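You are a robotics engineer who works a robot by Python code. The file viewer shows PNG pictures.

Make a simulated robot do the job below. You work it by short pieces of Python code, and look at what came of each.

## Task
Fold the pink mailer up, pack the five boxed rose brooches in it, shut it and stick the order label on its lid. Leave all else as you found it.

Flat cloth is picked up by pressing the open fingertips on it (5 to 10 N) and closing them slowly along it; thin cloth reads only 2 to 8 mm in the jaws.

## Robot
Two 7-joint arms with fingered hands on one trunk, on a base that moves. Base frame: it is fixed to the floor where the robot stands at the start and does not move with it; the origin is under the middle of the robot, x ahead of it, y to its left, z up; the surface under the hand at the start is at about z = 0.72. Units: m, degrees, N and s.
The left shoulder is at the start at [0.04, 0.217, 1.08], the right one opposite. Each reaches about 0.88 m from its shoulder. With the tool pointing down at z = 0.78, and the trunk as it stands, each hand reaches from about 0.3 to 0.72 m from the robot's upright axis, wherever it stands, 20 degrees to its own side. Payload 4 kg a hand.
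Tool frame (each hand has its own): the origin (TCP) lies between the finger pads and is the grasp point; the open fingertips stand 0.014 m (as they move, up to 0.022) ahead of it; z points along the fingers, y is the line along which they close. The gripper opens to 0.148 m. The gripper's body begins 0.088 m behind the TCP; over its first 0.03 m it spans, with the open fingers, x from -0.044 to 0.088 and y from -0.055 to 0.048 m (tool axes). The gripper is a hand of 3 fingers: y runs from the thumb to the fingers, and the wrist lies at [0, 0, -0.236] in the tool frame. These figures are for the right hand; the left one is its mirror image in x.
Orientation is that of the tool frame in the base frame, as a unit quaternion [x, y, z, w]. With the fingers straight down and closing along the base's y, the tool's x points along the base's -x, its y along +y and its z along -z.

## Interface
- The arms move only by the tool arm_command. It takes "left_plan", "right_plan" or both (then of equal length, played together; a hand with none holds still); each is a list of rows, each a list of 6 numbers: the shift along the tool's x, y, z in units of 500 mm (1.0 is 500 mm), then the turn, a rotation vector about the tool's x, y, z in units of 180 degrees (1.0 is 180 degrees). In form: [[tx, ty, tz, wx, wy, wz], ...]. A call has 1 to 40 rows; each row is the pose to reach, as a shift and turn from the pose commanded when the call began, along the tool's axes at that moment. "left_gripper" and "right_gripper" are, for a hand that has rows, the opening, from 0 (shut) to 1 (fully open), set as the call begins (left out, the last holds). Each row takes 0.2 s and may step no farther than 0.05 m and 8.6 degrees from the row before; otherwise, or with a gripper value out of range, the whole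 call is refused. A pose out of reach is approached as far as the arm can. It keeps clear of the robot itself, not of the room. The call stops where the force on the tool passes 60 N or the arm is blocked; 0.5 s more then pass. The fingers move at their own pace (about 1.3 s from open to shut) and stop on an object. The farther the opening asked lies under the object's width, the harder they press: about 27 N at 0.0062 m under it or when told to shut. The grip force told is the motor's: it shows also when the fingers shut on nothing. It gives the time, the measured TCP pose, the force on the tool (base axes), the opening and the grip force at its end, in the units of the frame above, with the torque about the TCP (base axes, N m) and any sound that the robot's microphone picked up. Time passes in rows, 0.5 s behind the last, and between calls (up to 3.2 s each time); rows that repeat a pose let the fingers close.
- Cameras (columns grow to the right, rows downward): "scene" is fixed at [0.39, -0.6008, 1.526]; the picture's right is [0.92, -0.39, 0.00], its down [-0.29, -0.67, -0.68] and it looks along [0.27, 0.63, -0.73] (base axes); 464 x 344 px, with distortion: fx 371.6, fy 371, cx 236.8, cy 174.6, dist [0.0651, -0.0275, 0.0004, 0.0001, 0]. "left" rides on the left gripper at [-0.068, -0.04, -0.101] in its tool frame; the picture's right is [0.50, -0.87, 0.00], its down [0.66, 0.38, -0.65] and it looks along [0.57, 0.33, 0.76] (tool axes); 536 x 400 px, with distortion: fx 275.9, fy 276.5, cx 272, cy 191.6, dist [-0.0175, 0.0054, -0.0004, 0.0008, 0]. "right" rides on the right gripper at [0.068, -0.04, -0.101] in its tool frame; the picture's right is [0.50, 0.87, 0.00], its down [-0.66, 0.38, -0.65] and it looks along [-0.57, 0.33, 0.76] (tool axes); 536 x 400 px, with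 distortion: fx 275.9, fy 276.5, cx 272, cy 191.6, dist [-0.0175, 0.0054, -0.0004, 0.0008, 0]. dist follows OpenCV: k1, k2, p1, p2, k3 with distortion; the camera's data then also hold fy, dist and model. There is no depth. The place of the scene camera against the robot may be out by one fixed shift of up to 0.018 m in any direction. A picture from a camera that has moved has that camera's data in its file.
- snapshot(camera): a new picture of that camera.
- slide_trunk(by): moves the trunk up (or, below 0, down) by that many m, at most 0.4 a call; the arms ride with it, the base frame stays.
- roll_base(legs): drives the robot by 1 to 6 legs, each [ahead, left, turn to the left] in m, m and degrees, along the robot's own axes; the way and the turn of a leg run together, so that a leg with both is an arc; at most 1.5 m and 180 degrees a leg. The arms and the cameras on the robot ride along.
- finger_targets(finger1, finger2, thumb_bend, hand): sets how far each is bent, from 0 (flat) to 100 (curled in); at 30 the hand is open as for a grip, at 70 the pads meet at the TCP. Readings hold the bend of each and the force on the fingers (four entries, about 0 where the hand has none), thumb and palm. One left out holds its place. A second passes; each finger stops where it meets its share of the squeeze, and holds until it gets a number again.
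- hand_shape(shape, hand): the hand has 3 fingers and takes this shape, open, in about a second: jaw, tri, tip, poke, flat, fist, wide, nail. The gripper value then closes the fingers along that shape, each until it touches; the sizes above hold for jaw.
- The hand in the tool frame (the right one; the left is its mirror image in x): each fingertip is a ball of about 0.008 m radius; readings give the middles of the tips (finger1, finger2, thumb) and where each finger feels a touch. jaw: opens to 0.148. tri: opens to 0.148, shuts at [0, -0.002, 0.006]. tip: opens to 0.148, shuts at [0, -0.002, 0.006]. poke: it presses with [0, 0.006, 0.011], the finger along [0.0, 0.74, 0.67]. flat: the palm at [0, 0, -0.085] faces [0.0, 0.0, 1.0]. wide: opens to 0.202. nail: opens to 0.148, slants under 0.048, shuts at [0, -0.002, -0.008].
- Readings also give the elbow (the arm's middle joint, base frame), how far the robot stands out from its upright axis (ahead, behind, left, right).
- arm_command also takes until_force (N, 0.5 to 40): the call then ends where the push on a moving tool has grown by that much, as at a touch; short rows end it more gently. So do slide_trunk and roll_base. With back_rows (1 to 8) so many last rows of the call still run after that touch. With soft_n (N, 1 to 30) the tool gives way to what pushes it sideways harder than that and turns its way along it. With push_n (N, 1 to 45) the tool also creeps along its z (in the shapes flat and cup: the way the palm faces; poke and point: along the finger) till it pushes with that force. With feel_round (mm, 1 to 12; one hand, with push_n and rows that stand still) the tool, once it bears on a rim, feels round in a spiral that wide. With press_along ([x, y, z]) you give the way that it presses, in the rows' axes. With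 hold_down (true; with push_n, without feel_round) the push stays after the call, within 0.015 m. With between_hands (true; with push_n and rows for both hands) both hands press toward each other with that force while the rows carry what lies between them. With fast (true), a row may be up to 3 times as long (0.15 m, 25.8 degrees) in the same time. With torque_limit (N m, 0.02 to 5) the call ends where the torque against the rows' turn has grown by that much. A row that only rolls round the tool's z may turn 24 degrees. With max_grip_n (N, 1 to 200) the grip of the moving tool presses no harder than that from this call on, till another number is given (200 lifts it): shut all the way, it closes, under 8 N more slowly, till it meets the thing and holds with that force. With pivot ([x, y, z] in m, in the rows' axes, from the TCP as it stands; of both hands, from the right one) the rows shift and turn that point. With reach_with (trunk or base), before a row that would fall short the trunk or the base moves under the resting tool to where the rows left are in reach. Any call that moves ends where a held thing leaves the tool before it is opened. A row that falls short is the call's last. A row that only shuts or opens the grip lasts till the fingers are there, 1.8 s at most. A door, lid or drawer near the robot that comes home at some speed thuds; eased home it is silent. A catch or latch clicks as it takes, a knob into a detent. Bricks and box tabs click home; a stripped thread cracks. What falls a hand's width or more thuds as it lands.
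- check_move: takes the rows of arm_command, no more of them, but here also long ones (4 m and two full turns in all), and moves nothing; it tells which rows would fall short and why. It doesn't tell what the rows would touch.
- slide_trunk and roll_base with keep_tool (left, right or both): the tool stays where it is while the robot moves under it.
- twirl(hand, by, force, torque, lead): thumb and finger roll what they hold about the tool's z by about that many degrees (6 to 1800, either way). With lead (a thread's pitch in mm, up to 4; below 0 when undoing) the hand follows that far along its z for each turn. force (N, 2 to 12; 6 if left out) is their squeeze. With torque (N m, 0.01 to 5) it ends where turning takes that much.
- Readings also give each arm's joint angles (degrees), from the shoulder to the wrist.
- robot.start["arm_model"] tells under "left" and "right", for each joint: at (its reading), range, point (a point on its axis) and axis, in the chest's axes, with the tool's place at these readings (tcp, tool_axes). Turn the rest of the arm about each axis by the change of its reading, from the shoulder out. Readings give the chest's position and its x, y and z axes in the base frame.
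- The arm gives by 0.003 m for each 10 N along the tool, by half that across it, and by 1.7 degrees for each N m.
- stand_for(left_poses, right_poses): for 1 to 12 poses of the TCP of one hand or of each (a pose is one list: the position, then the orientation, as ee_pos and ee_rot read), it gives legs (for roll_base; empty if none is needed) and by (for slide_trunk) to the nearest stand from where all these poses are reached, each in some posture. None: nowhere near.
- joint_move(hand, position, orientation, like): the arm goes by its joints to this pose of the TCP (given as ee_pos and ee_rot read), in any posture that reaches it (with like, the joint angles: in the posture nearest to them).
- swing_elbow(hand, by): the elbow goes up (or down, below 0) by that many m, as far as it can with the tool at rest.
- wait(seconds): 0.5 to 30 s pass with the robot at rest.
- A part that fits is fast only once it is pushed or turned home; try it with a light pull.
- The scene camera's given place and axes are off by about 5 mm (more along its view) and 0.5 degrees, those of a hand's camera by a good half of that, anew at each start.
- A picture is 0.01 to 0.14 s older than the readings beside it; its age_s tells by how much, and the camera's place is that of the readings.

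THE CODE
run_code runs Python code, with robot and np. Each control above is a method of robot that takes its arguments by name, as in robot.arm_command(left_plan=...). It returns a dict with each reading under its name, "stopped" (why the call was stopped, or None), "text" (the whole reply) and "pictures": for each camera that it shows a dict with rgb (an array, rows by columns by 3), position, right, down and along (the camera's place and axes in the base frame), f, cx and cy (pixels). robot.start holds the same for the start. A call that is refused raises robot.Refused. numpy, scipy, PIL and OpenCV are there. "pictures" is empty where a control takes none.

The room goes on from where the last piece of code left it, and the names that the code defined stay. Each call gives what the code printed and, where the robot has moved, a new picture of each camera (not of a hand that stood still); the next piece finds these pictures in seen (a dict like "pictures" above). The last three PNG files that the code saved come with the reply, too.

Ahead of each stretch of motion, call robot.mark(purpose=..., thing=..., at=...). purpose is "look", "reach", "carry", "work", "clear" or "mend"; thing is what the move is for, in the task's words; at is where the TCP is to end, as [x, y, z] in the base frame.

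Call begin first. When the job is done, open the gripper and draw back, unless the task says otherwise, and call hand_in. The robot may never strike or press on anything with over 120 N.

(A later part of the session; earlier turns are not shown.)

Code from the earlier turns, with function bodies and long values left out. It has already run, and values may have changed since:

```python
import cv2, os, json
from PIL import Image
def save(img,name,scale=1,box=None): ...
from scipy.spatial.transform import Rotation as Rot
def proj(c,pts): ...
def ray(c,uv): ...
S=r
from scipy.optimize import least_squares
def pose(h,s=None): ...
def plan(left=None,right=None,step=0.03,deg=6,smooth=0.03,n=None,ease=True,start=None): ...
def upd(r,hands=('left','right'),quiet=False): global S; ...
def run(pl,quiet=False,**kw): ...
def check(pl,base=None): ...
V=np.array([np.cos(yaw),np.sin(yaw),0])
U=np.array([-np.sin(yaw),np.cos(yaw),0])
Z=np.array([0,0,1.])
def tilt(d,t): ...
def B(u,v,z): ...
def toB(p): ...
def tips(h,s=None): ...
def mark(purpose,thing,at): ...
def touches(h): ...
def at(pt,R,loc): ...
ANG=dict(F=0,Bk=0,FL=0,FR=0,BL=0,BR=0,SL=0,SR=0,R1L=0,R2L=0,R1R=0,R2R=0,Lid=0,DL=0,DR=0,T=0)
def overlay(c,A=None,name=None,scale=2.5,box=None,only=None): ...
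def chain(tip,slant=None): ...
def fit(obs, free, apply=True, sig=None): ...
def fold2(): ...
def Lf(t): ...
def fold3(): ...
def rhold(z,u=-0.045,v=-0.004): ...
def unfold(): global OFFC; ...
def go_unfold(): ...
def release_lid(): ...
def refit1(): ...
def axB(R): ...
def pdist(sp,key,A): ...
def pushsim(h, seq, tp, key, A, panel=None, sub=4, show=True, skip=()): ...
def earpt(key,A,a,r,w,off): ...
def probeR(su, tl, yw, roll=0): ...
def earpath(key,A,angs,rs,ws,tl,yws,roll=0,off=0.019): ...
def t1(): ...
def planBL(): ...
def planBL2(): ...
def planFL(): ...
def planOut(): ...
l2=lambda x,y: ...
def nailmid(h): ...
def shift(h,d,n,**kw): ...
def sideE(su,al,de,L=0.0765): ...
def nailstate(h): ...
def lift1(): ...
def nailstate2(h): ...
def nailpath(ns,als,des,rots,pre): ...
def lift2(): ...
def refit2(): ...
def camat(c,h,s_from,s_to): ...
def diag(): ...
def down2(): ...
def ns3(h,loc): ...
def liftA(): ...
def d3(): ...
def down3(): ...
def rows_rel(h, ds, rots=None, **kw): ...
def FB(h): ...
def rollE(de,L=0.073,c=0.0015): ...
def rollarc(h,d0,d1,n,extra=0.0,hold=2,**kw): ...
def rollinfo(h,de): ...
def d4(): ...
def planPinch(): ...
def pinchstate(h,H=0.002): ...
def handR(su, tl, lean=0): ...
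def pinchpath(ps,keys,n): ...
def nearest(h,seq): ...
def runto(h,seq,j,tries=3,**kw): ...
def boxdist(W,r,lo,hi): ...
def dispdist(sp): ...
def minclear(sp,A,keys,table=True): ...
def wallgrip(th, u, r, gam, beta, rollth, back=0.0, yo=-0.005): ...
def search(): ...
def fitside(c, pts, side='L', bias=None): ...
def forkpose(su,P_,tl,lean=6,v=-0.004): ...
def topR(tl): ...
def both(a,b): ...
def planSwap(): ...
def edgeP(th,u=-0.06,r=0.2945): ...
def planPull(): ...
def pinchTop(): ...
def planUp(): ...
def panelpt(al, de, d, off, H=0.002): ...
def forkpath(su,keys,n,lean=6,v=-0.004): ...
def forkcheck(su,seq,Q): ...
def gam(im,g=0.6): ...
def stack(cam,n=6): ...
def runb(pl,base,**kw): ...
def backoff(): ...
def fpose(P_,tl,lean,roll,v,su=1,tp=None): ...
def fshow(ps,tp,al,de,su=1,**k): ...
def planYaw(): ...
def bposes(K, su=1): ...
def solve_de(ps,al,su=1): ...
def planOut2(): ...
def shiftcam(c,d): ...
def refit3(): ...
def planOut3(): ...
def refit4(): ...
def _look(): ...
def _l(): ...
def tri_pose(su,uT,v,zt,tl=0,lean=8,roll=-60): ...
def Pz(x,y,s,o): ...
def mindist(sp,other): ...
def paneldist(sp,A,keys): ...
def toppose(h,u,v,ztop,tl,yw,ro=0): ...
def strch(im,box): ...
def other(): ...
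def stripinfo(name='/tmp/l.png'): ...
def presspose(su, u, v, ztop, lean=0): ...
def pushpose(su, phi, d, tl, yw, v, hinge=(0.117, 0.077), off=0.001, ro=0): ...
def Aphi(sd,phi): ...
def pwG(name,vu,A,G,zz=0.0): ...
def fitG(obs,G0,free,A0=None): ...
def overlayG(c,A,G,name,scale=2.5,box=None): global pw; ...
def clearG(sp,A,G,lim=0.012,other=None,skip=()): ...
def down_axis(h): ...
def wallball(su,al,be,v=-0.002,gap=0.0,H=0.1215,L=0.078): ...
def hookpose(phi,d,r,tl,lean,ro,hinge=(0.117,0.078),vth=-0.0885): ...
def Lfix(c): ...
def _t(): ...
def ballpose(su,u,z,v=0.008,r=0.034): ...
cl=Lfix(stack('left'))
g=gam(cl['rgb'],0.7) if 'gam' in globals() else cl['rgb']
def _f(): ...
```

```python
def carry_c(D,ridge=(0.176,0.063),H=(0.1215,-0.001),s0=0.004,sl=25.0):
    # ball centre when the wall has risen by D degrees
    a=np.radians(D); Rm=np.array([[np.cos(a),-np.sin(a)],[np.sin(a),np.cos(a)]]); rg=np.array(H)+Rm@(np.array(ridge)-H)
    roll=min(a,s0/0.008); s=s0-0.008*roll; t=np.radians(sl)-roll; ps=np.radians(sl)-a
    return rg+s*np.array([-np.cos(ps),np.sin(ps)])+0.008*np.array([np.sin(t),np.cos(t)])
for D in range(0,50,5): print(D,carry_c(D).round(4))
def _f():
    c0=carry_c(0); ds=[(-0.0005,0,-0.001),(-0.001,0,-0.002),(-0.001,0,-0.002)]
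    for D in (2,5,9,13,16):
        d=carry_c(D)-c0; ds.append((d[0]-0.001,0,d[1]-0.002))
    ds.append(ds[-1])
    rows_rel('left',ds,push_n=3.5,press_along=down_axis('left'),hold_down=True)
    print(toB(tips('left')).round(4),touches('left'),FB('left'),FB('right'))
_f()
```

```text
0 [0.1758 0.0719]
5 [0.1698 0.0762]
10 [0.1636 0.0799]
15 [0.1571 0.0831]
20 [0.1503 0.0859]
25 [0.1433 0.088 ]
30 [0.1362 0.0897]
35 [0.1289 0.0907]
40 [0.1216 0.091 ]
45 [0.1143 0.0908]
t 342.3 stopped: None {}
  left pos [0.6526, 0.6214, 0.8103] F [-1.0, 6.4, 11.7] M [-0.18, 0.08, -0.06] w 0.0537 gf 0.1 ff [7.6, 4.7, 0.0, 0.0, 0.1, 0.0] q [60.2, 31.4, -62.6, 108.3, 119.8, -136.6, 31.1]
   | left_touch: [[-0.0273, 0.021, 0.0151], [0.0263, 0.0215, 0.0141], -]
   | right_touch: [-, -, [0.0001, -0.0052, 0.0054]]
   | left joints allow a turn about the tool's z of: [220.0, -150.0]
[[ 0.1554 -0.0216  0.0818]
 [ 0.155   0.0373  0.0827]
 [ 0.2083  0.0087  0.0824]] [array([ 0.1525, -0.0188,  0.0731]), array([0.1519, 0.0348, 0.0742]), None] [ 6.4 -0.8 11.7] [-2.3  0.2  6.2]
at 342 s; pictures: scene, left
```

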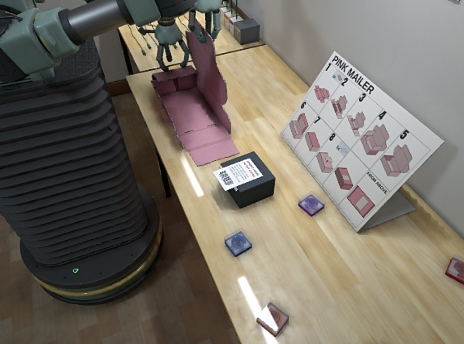

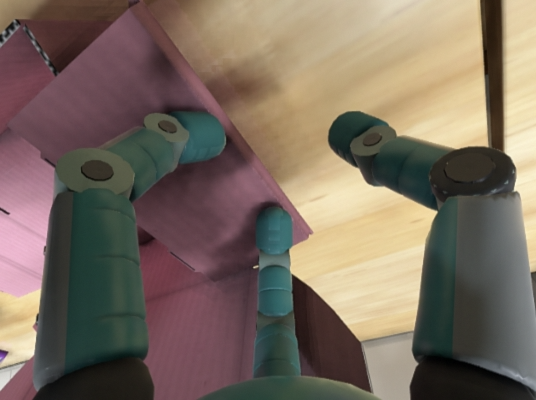

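```python
cl=Lfix(stack('left')); cs=stack('scene')
ANG.update(SL=63,R1L=35,R2L=75)
overlay(cl,None,'l.png',2,None,['SL','R1L','R2L','base','F','Bk'])
overlay(cs,None,'s.png',6,(110,0,310,180))
g=gam(cl['rgb'],0.7)
im=np.hstack([cv2.resize(g[0:80,100:180],None,fx=8,fy=8,interpolation=cv2.INTER_CUBIC),cv2.resize(g[190:270,250:330],None,fx=8,fy=8,interpolation=cv2.INTER_CUBIC)])
Image.fromarray(im).save('a.png')
print(S['text'])
```

```text
t: 342.3
left_ee_pos: [0.6526, 0.6214, 0.8103]
left_ee_rot: [1.0, 0.016, 0.001, -0.002]
left_force: [-1.0, 6.4, 11.7]
left_still pressing with: 3.5
left_moment: [-0.18, 0.08, -0.06]
left_gripper_width: 0.0537
left_gripper_force: 0.1
left_shape: jaw
left_bend: [56.0, 56.0, 56.0]
left_finger forces: [7.6, 4.7, 0.0, 0.0, 0.1, 0.0]
left_fingertips: [[-0.03, 0.0181, 0.0064], [0.0289, 0.0184, 0.0056], [0.0002, -0.0349, 0.006]]
left_touch: [[-0.0273, 0.021, 0.0151], [0.0263, 0.0215, 0.0141], -]
left_joint angles: [60.2, 31.4, -62.6, 108.3, 119.8, -136.6, 31.1]
left_elbow: [0.5236, 0.8562, 0.9747]
right_ee_pos: [0.7245, 0.418, 0.9907]
right_ee_rot: [0.704, 0.71, 0.002, 0.0]
right_force: [0.3, -2.3, 6.2]
right_still pressing with: 7
right_moment: [-0.03, 0.01, 0.03]
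right_gripper_width: 0.0049
right_gripper_force: 17.6
right_shape: jaw
right_bend: [71.0, 71.0, 67.0]
right_finger forces: [0.1, 0.0, 0.0, 0.0, 17.0, 0.1]
right_fingertips: [[0.0038, 0.0021, 0.0044], [-0.0059, 0.002, 0.0045], [0.0001, -0.0109, 0.0047]]
right_touch: [-, -, [0.0001, -0.0052, 0.0054]]
right_joint angles: [108.0, 16.6, -100.7, 82.5, 140.9, -105.2, 96.1]
right_elbow: [0.5719, 0.182, 1.2308]
left joints allow a turn about the tool's z of: [220.0, -150.0]
trunk travel left (down, up): [-0.297, 0.208]
robot x, y, heading: [0.1933, 0.4754, -0.4]
stands out: [0.591, 0.276, 0.458, 0.363]
chest position: [0.1935, 0.4761, 1.1268]
chest axes: [[1.0, -0.0048, -0.0029], [0.0048, 1.0, -0.0005], [0.0029, 0.0005, 1.0]]
at 342 s; pictures: l.png, s.png, a.png
```

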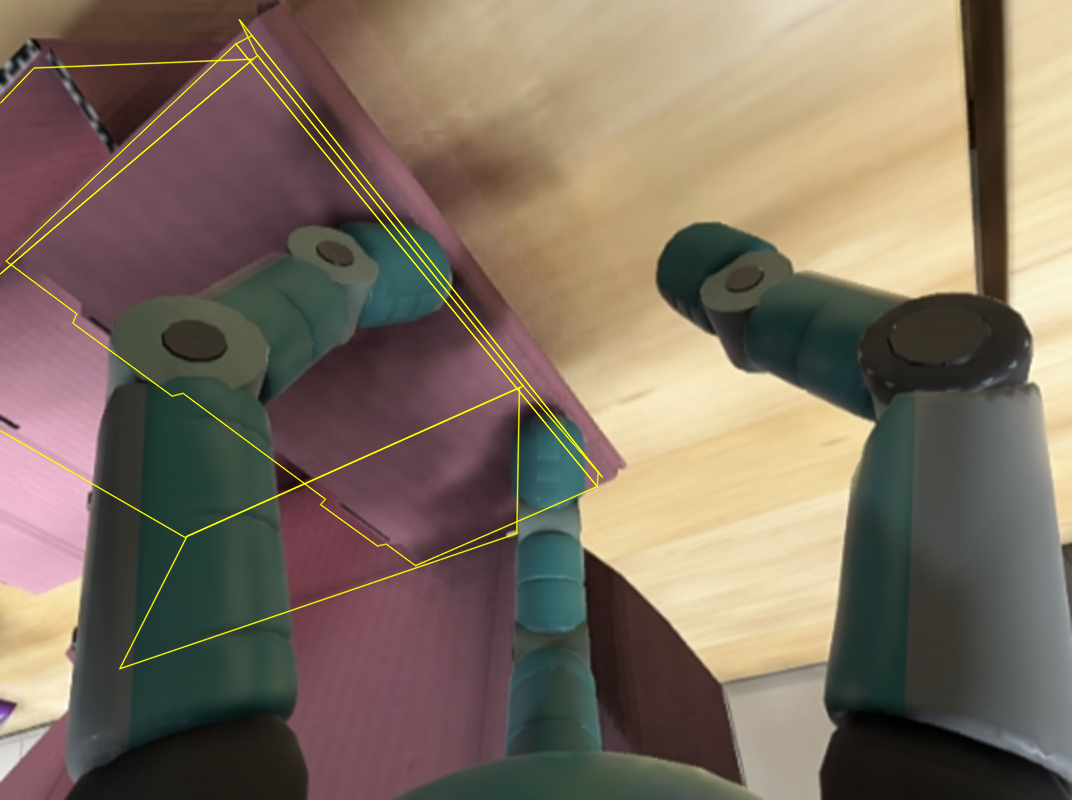

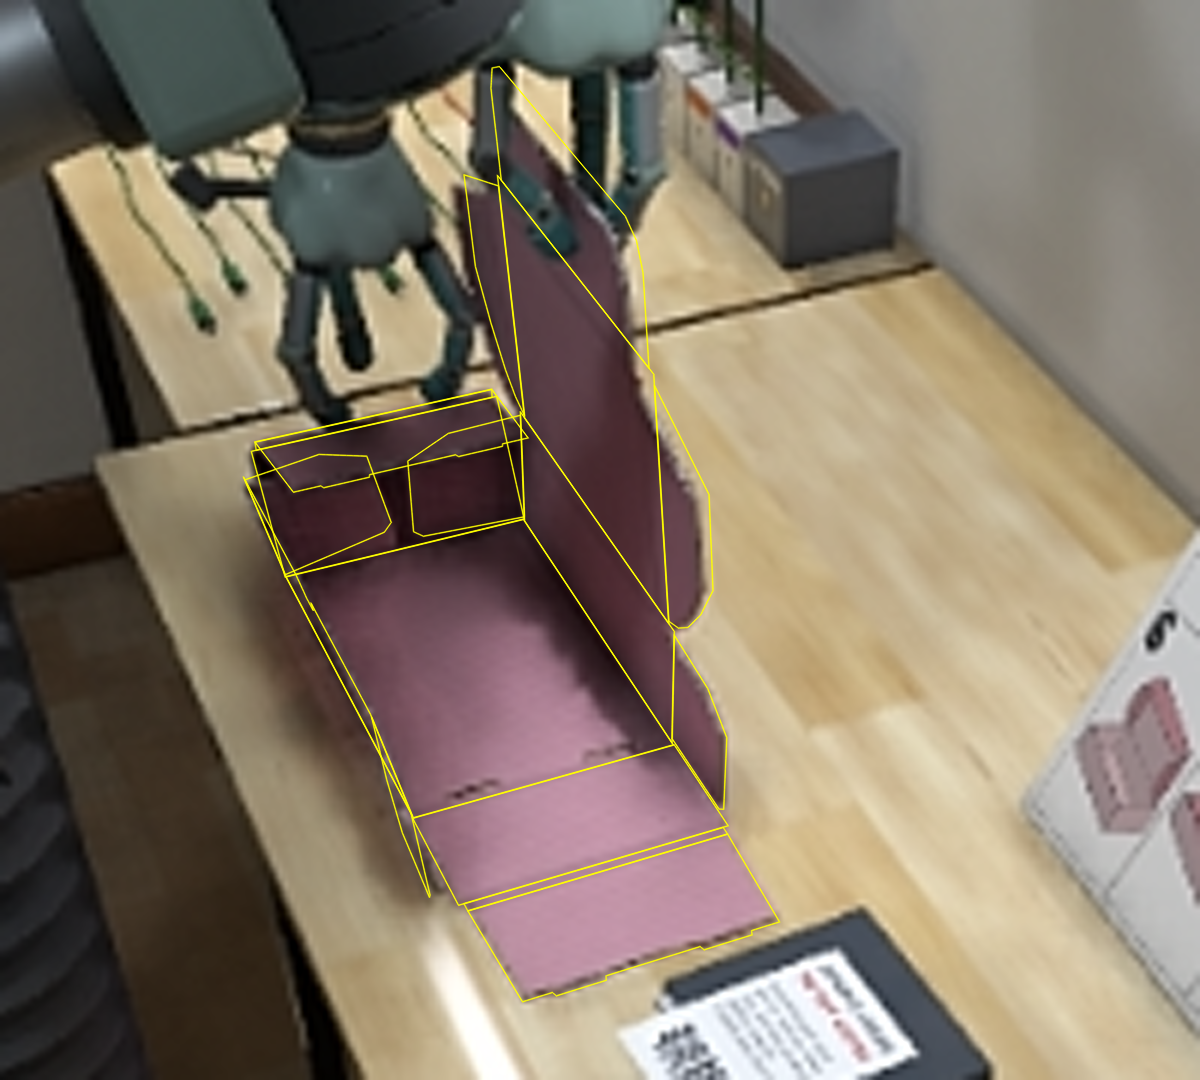

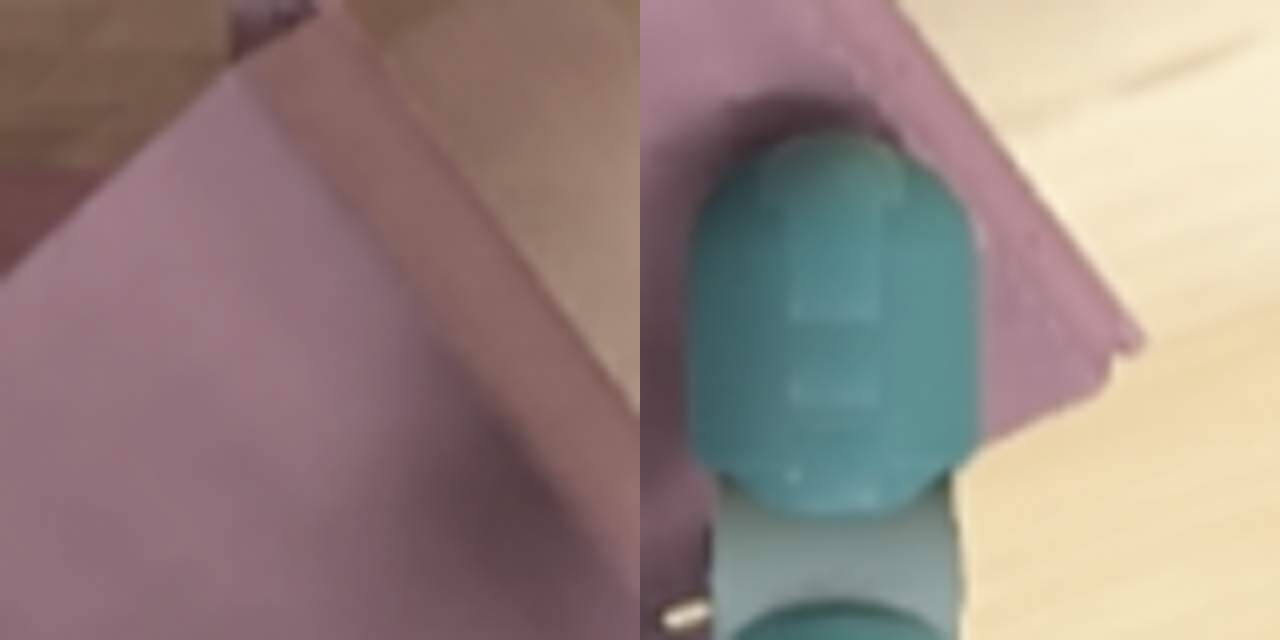

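```python
def ridge_from(c,pf,pb,w=0.148):
    # ridge (u,z) from its two end corners, assuming it is level and w long
    p0=toB(c['position']); ds=[np.array([v@U,v@V,v[2]]) for v in ray(c,[pf,pb])]
    f=lambda z:[p0+d*(z-p0[2])/d[2] for d in ds]
    z=least_squares(lambda x:[np.linalg.norm(f(x[0])[0]-f(x[0])[1])-w],[0.07]).x[0]
    return np.round(f(z),4)
print(ridge_from(cl,Pz(232,72,8,(100,0)),Pz(1102-640,388,8,(250,190))))
def _f():
    l=lambda x,y:Pz(x,y,2,(0,0)); zz=-0.0018
    obs=[(cl,Pz(232,72,8,(100,0)),'R2L',(-0.074,0.2015),zz),(cl,Pz(462,388,8,(250,190)),'R2L',(0.074,0.2015),zz),(cl,Pz(508,346,8,(250,190)),'SL',(0.077,0.1955),zz),
      (cl,l(423,562),'R2L',(0.071,0.275),zz),(cl,l(17,257),'R2L',(-0.071,0.275),zz)]
    fit(obs,['SL','R1L','R2L','y','yaw'],apply=False);fit(obs,['SL','R1L','R2L','yaw'],apply=False)
_f()
```

```text
[[ 0.1602 -0.0748  0.0722]
 [ 0.1609  0.0732  0.0722]]
fit [0.65   0.4537] 2.11 {'SL': 61.2, 'R1L': 56.8, 'R2L': 53.6} res [-0.4  2.3 -0.5  1.4  0.  -2.   3.   1.3 -1.  -3. ]
fit [0.65   0.4478] 2.02 {'SL': 58.0, 'R1L': 40.7, 'R2L': 71.9} res [ 0.7  2.3 -1.4 -0.  -3.6 -3.1  2.6  1.2 -1.1 -3.2]
at 342 s; pictures: none, as the robot has not moved
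```

```python
r=upd(robot.wait(seconds=0.5)); print(toB(tips('left')).round(4),touches('left'),FB('left'),FB('right'))
cl=Lfix(stack('left'))
g=gam(cl['rgb'],0.7)
im=np.hstack([cv2.resize(g[0:80,100:180],None,fx=8,fy=8,interpolation=cv2.INTER_CUBIC),cv2.resize(g[190:270,250:330],None,fx=8,fy=8,interpolation=cv2.INTER_CUBIC)])
Image.fromarray(im).save('a.png'); print(proj(cl,tips('left')))
```

```text
t 342.9 stopped: None {}
  left pos [0.6525, 0.6224, 0.8103] F [-2.0, 2.9, 7.4] M [-0.12, 0.04, -0.07] w 0.0542 gf 0.1 ff [4.1, 2.4, 0.1, 0.0, 0.0, 0.0] q [60.5, 31.4, -62.8, 108.3, 120.0, -136.6, 31.2]
  right pos [0.7248, 0.418, 0.9906] F [0.4, -2.7, 7.2] M [-0.02, -0.01, 0.05] w 0.0049 gf 18.8 ff [0.0, 0.0, 0.0, 0.0, 16.9, 0.1] q [108.0, 16.6, -100.7, 82.5, 140.9, -105.2, 96.1]
   | left_mean force: [-2.3, 4.74, 9.5]
   | left_touch: [[-0.0259, 0.0218, 0.0157], [0.0272, 0.0229, 0.0152], -]
   | right_mean force: [-0.03, -3.15, 6.71]
   | right_touch: [-, -, [-0.0002, -0.0057, 0.0048]]
[[ 0.155  -0.0206  0.0821]
 [ 0.1554  0.0384  0.0821]
 [ 0.2093  0.0087  0.0824]] [array([ 0.1527, -0.0175,  0.0725]), array([0.1515, 0.0356, 0.073 ]), None] [ 3.  -1.9  7.4] [-2.7  0.3  7.2]
[[207.6312 141.1978]
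 [273.7118 219.3218]
 [345.448  137.4564]]
at 343 s; pictures: scene, a.png
```

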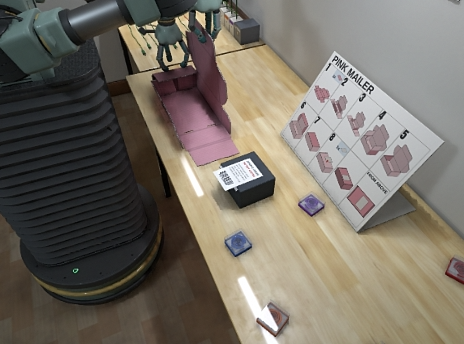

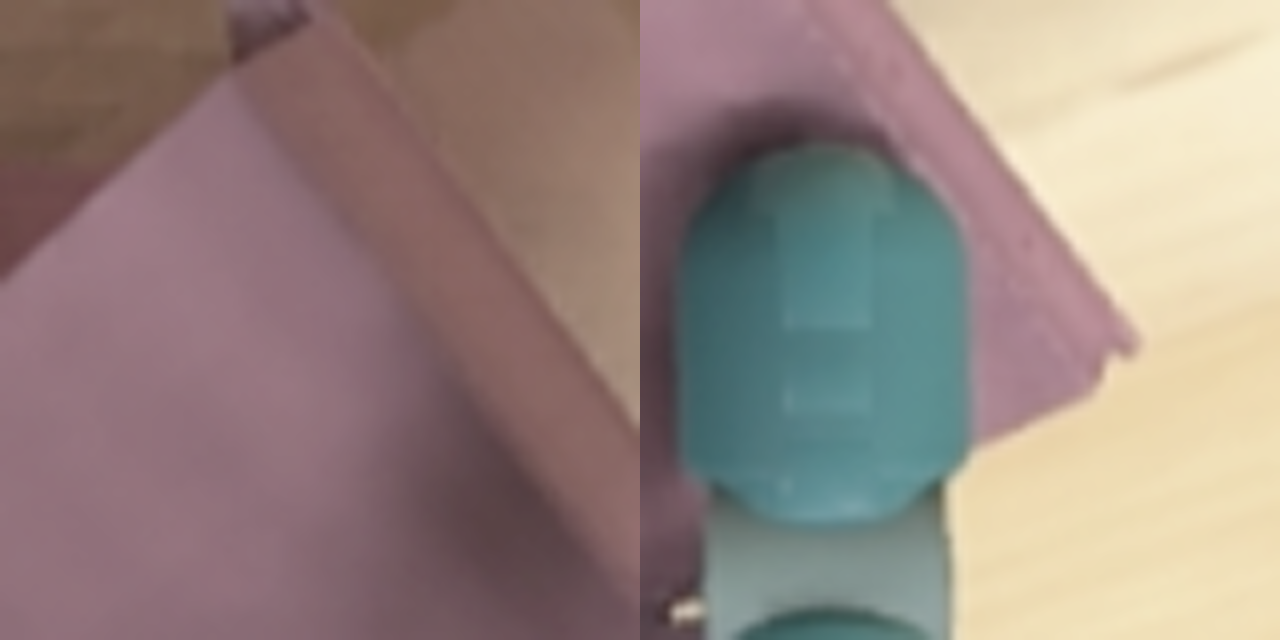

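```python
def walk_rows(h,du,dz,lift=0.0035,press=(0,0)):
    su=1 if h=='left' else -1; p,R=pose(h); t=tips(h)[:2]; m=t.mean(0); L=np.linalg.norm(t[1]-t[0]); pr=su*U*press[0]+Z*press[1]
    st=su*U*du+Z*dz; up=Z*lift; o=np.zeros(3)
    keys=[(o,o),(o,up*0.6),(o,up+st*0.3),(o,up+st),(o,st+up*0.4),(o,st),(up*0.6,st),(up+st*0.3,st),(up+st,st),(st+up*0.4,st),(st,st),(st,st)]
    rows=[]
    for a,b in keys:
        q0,q1=t[0]+a+pr,t[1]+b+pr; e0=(t[1]-t[0])/L; e1=(q1-q0)/np.linalg.norm(q1-q0); w=np.cross(e0,e1); Q=Rot.from_rotvec(w)
        pn=(q0+q1)/2+Q.apply(p-m); rows.append(list(map(float,np.r_[R.inv().apply(pn-p)/0.5,R.inv().apply(w)/np.pi])))
    return rows
mark('mend','left side wall of the pink mailer',pose('left')[0]+U*0.0055)
r=upd(robot.arm_command(left_plan=walk_rows('left',0.0055,-0.0008,press=(-0.001,-0.0018))),('left',))
print(toB(tips('left')).round(4),touches('left'),FB('left'),FB('right'))
cl=Lfix(stack('left'))
g=gam(cl['rgb'],0.7)
im=np.hstack([cv2.resize(g[0:80,100:180],None,fx=8,fy=8,interpolation=cv2.INTER_CUBIC),cv2.resize(g[190:270,250:330],None,fx=8,fy=8,interpolation=cv2.INTER_CUBIC)])
Image.fromarray(im).save('a.png'); print(proj(cl,tips('left')))
```

```text
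t 346.0 stopped: None {}
  left pos [0.6529, 0.6254, 0.8081] F [0.0, 1.4, 2.0] M [0.0, 0.02, -0.02] w 0.0535 gf 0.1 ff [1.4, 0.8, 0.1, 0.0, 0.0, 0.0] q [59.6, 31.9, -62.0, 108.7, 119.8, -136.8, 30.8]
   | left_touch: [[-0.0287, 0.0209, 0.015], [0.0268, 0.0228, 0.0153], -]
   | right_touch: [-, -, [-0.0004, -0.0066, 0.0053]]
   | left joints allow a turn about the tool's z of: [220.0, -150.0]
[[ 0.1606 -0.0222  0.0798]
 [ 0.1591  0.0382  0.0794]
 [ 0.2123  0.0091  0.0801]] [array([ 0.1565, -0.0198,  0.0712]), array([0.1546, 0.0357, 0.0707]), None] [1.4 0.  2. ] [-2.6  0.1  7. ]
[[205.9158 139.6312]
 [272.2318 222.3678]
 [343.9789 142.244 ]]
at 346 s; pictures: scene, left, a.png
```

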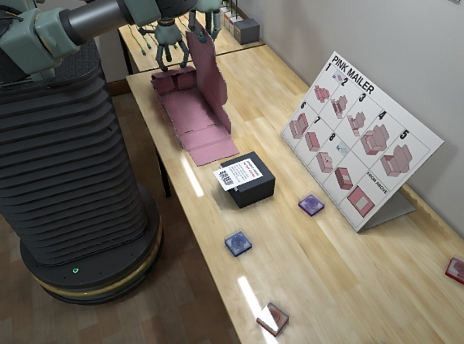

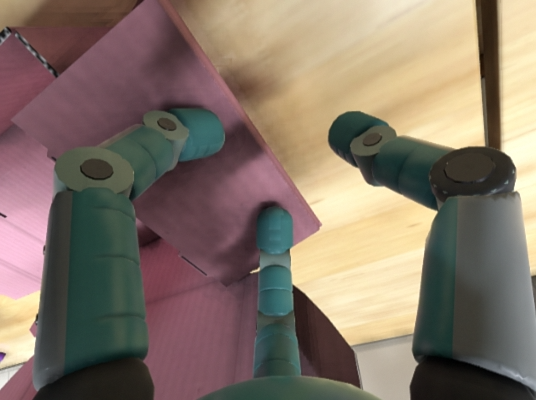

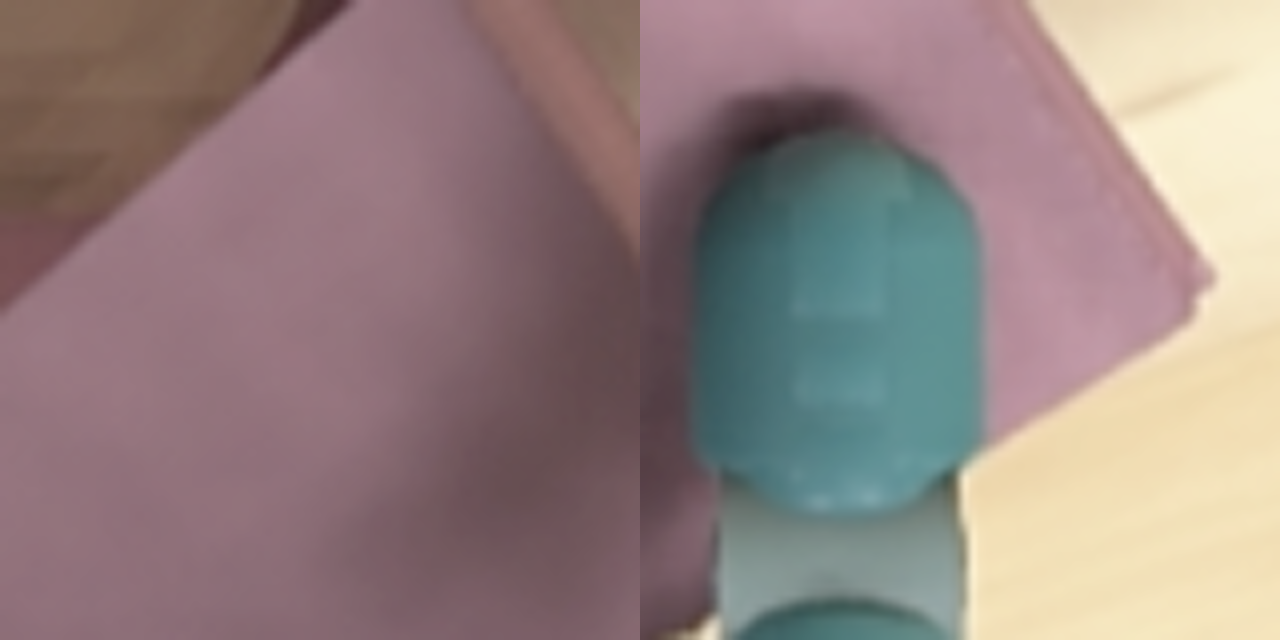

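```python
def ballpose(su,u,z,tl=0,v=0.008,r=0.034): return at(B(su*u,v,z),tilt(-su*U,tl),(0,0.5*r,0.006))
pl=plan(left=[ballpose(1,0.167,0.086,5),ballpose(1,0.184,0.080,15)],step=0.012,smooth=0.008)
print(len(pl['left'])); check(pl)
mark('mend','left side wall of the pink mailer',pl['left'][-1][0])
r=run(pl)
print(toB(tips('left')).round(4),FB('left'),FB('right'))
cl=Lfix(stack('left')); g=gam(cl['rgb'],0.7)
save(g,'a.png',3,(60,0,400,330)); print(proj(cl,tips('left')))
```

```text
3
every row is in reach
left fingertips at the last pose, as now bent (base frame): [[0.62, 0.631, 0.801], [0.68, 0.632, 0.801], [0.65, 0.682, 0.788]]
t 347.3 stopped: None {}
  left pos [0.6506, 0.6487, 0.8024] F [0.3, -0.2, 0.1] M [-0.03, -0.02, -0.01] w 0.0532 gf 0.0 ff [0.1, 0.0, 0.0, 0.1, 0.0, 0.1] q [46.1, 37.8, -43.8, 110.6, 114.5, -126.4, 11.9]
   | right_touch: [-, -, [0.0004, -0.0069, 0.0054]]
   | left joints allow a turn about the tool's z of: [200.0, -170.0]
[[ 0.1826 -0.0226  0.0786]
 [ 0.1825  0.0371  0.0787]
 [ 0.233   0.0077  0.0658]] [-0.2  0.3  0.1] [-1.3 -0.6  7.3]
[[207.5421 141.4665]
 [274.8705 221.5994]
 [344.6004 141.6679]]
at 347 s; pictures: scene, left, a.png
```

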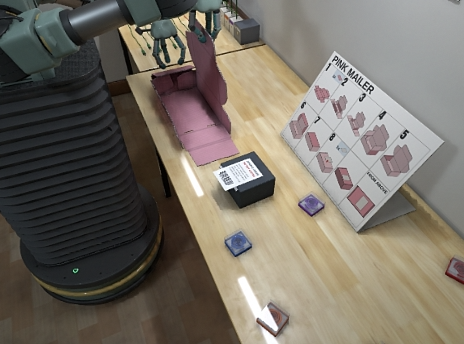

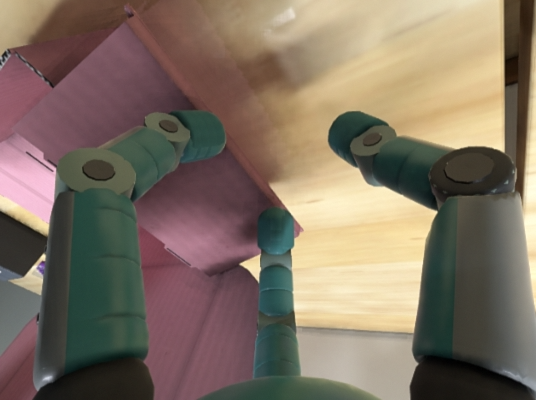

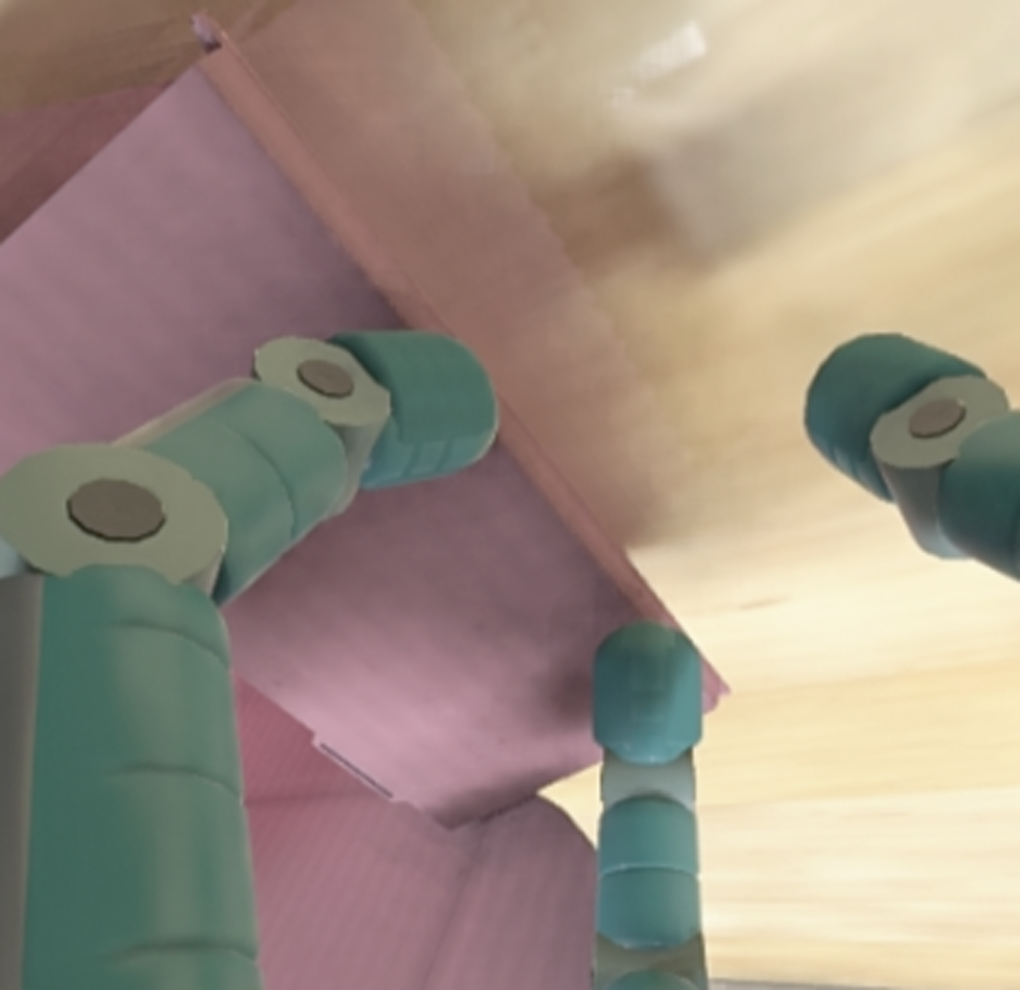

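```python
print(ridge_from(cl,Pz(196,64,3,(60,0)),Pz(717,707,3,(60,0))), toB(cl['position']))
def _f():
    l=lambda x,y:Pz(x,y,3,(60,0)); zz=-0.0018
    obs=[(cl,l(196,64),'R2L',(-0.074,0.2015),zz),(cl,l(717,707),'R2L',(0.074,0.2015),zz),(cl,l(731,690),'SL',(0.077,0.1955),zz),(cl,l(204,12),'SL',(-0.077,0.1955),zz),
      (cl,l(450,830),'R2L',(0.071,0.275),zz),(cl,l(312,742),'R2L',(0.027,0.278),zz)]
    fit(obs,['SL','R1L','R2L','y','yaw'],apply=False);fit(obs,['SL','R1L','R2L','yaw'],apply=False)
_f()
ANG.update(SL=46.5,R1L=32,R2L=78)
cs=stack('scene'); overlay(cs,None,'s.png',6,(110,0,310,180)); overlay(cl,None,'l.png',2,None,['SL','R1L','R2L','base','F','Bk','FL','BL'])
```

```text
[[ 0.1755 -0.0743  0.0626]
 [ 0.1762  0.0737  0.0626]] [ 0.2637 -0.0632  0.1666]
fit [0.65   0.4529] 2.24 {'SL': 48.7, 'R1L': 32.2, 'R2L': 76.9} res [-1.7 -1.3  0.5  1.1 -0.7 -1.2  1.6  1.5  0.6  0.5  0.  -0.4]
fit [0.65   0.4478] 2.19 {'SL': 45.9, 'R1L': 28.8, 'R2L': 81.0} res [-0.4 -1.4 -1.2 -1.8 -3.3 -3.6  1.6  2.9 -0.1  0.3 -0.7 -0.4]
at 347 s; pictures: s.png, l.png
```

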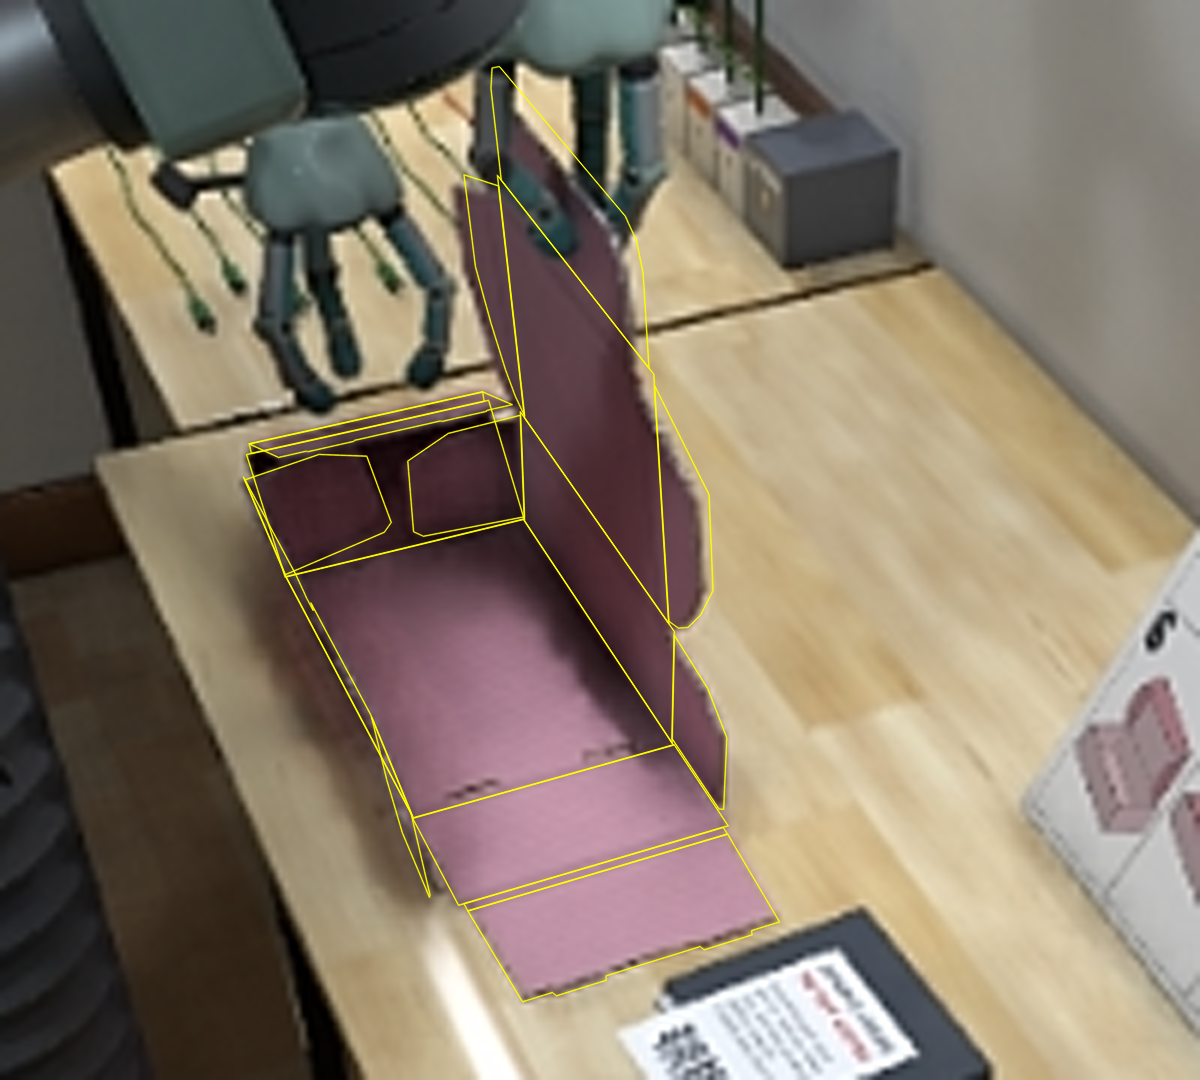

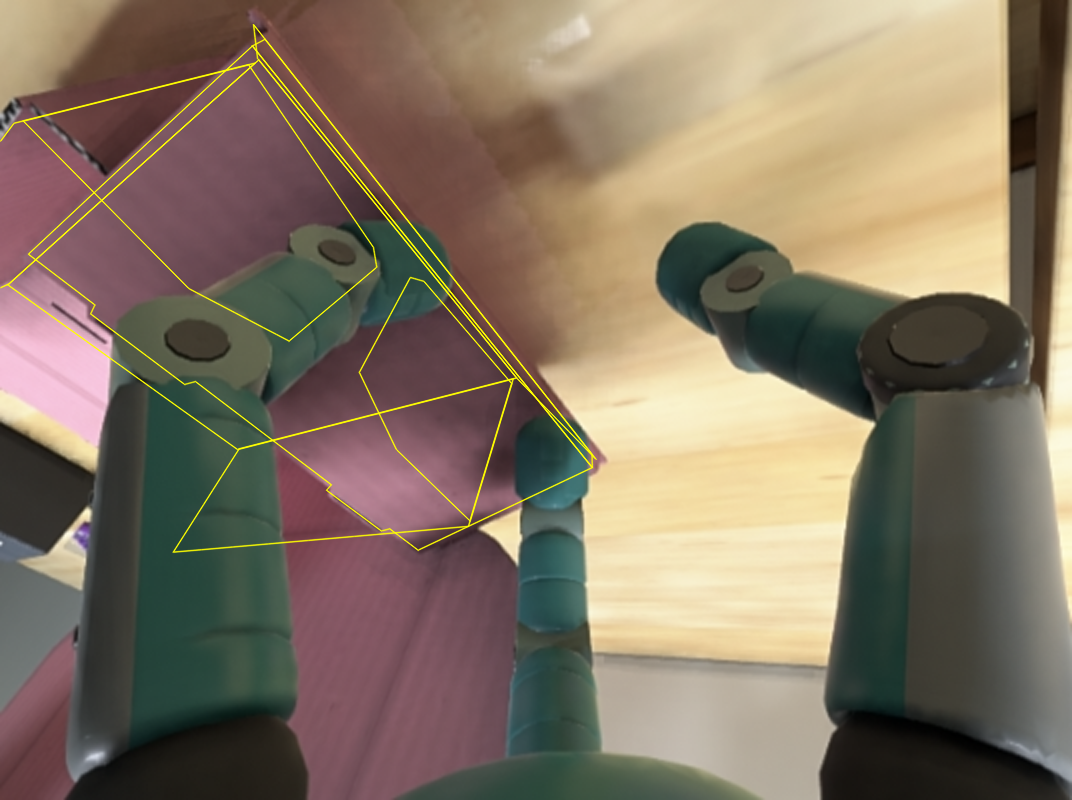

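```python
mark('work','left side wall of the pink mailer',ballpose(1,0.117,0.088,10)[0])
r=rows_rel('left',[(-0.001,0,-0.005),(-0.0022,0,-0.0085),(-0.0035,0,-0.0108),(-0.0035,0,-0.0108)])
print(toB(tips('left')).round(4),touches('left'),FB('left'),FB('right'))
```

```text
t 348.8 stopped: None {}
  left pos [0.65, 0.6473, 0.7931] F [-0.2, 3.3, 3.9] M [-0.05, 0.05, -0.01] w 0.0525 gf 0.0 ff [3.8, 1.8, 0.1, 0.0, 0.0, 0.1] q [44.2, 36.7, -42.4, 110.1, 113.1, -127.2, 11.3]
   | left_touch: [[-0.0282, 0.0193, 0.0151], [0.0279, 0.0201, 0.0144], -]
   | right_touch: [-, -, [-0.0006, -0.0059, 0.0048]]
   | left joints allow a turn about the tool's z of: [200.0, -170.0]
[[ 0.1825 -0.0235  0.069 ]
 [ 0.1821  0.0363  0.0693]
 [ 0.2316  0.007   0.0564]] [array([ 0.1769, -0.0214,  0.0612]), array([0.1763, 0.0347, 0.0624]), None] [ 3.3 -0.1  3.9] [-2.7  0.4  6.8]
at 349 s; pictures: scene, left
```

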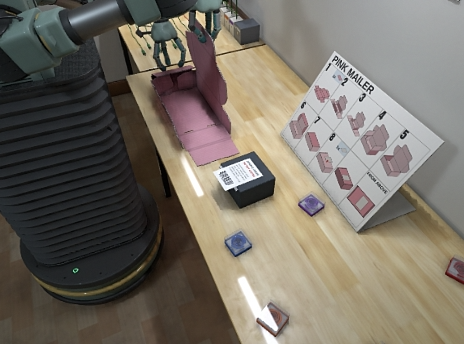

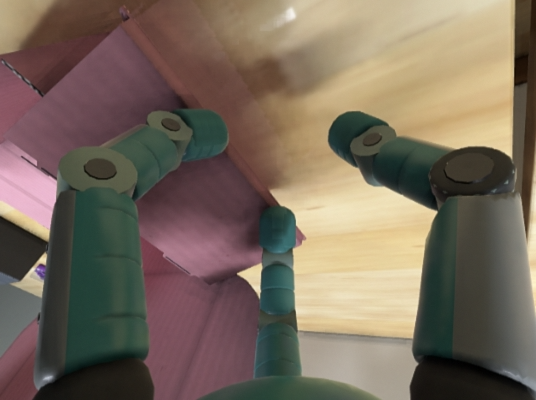

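```python
PV=[0,0.017,0.006]
r=rows_rel('left',[(0.0015,0,0.004),(0.0005,0,0.0045),(-0.001,0,0.0025),(-0.0024,0,0.0),(-0.0024,0,0.0)],rots=[-3,-9,-12,-12,-12],pivot=PV)
print(toB(tips('left')).round(4),touches('left'),FB('left'),FB('right'),S['left_fingertips'])
cl=Lfix(stack('left')); g=gam(cl['rgb'],0.7)
save(g,'a.png',3,(60,0,400,330)); print(proj(cl,tips('left')))
```

```text
t 350.1 stopped: None {}
  left pos [0.6502, 0.6454, 0.7915] F [-1.3, 5.6, 8.0] M [-0.16, 0.16, -0.11] w 0.053 gf 0.0 ff [7.9, 2.1, 0.0, 0.0, 0.0, 0.1] q [35.9, 37.0, -31.2, 107.7, 113.0, -118.6, -2.3]
   | left_touch: [[-0.0284, 0.019, 0.0148], [0.0277, 0.0189, 0.0146], -]
   | right_touch: [-, -, [-0.0006, -0.0063, 0.0051]]
   | left joints allow a turn about the tool's z of: [190.0, -180.0]
[[ 0.1796 -0.0235  0.0717]
 [ 0.1797  0.0363  0.0715]
 [ 0.2258  0.0071  0.0482]] [array([ 0.1738, -0.0215,  0.065 ]), array([0.174 , 0.0346, 0.0652]), None] [ 5.6 -1.1  8. ] [-4.   0.8  6.4] [[-0.0304, 0.0169, 0.0062], [0.0294, 0.0168, 0.0064], [0.0002, -0.0349, 0.006]]
[[208.1914 140.5778]
 [275.7177 221.7008]
 [345.7054 142.0085]]
at 350 s; pictures: scene, left, a.png
```

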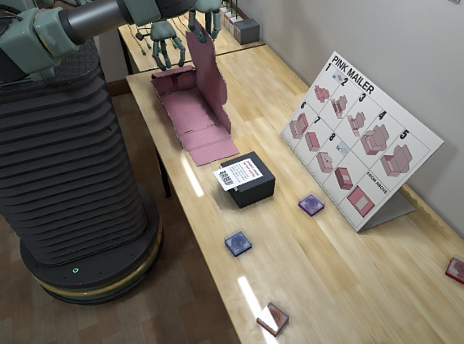

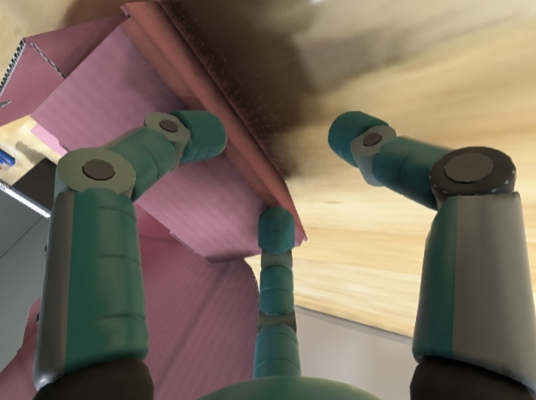

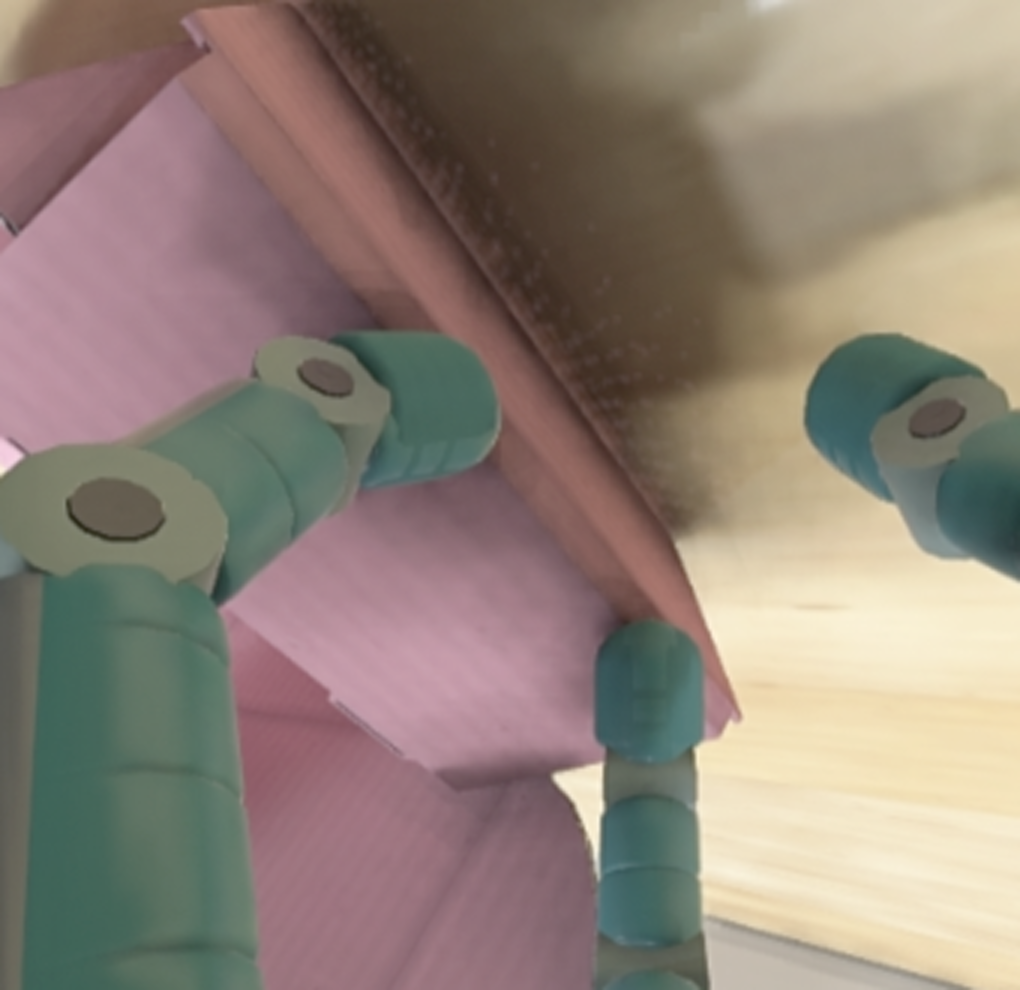

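```python
print(ridge_from(cl,Pz(176,74,3,(60,0)),Pz(721,735,3,(60,0))), toB(cl['position']))
print([np.round(q,4) for q in chain(np.array([0,-0.035,0.006]))])
```

```text
[[ 0.1712 -0.0748  0.0636]
 [ 0.1732  0.0732  0.0636]] [ 0.2768 -0.0633  0.1405]
[array([ 0.038, -0.093]), array([ 0.0588, -0.0454]), array([ 0.0402, -0.0169]), array([0.035, 0.006])]
at 350 s; pictures: none, as the robot has not moved
```

```python
PC=[0,0.019,0.0147]
def arc_rows(h,a0,a1,r0,r1,rot,n,hold=1,**kw):
    su=1 if h=='left' else -1; e=lambda a,r:r*np.array([su*np.cos(np.radians(a)),0,np.sin(np.radians(a))])
    s=np.linspace(0,1,n+1)[1:]; s=0.5*s+0.5*(3*s**2-2*s**3)
    ds=[e(a0+(a1-a0)*t,r0+(r1-r0)*t)-e(a0,r0) for t in s]; ro=[rot*t for t in s]
    return rows_rel(h,ds+[ds[-1]]*hold,ro+[ro[-1]]*hold,pivot=PC,**kw)
r=arc_rows('left',51.3,75,0.081,0.0805,17,6)
print(toB(tips('left')).round(4),touches('left'),FB('left'),FB('right'),S['left_fingertips'])
cl=Lfix(stack('left')); g=gam(cl['rgb'],0.7)
save(g,'a.png',3,(60,0,400,330)); print(proj(cl,tips('left')))
```

```text
t 352.2 stopped: None {}
  left pos [0.652, 0.6111, 0.8112] F [-1.7, 2.9, 7.3] M [-0.13, 0.07, -0.01] w 0.0523 gf 0.0 ff [5.8, 2.3, 0.1, 0.0, 0.0, 0.0] q [52.8, 32.9, -51.8, 110.4, 116.4, -130.8, 22.5]
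   | left_touch: [[-0.0276, 0.0206, 0.0151], [0.0285, 0.0201, 0.0155], -]
   | right_touch: [-, -, [0.0, -0.0065, 0.0049]]
   | left joints allow a turn about the tool's z of: [210.0, -160.0]
[[ 0.1441 -0.0228  0.0862]
 [ 0.1445  0.0377  0.0864]
 [ 0.1964  0.0079  0.077 ]] [array([ 0.1402, -0.0201,  0.0779]), array([0.1405, 0.036 , 0.0777]), None] [ 3.  -1.6  7.3] [-2.6  1.2  5.6] [[-0.0303, 0.0183, 0.0062], [0.0302, 0.0177, 0.0062], [0.0002, -0.0349, 0.006]]
[[206.6215 140.5644]
 [274.4019 220.7718]
 [343.5804 140.6065]]
at 352 s; pictures: scene, left, a.png
```

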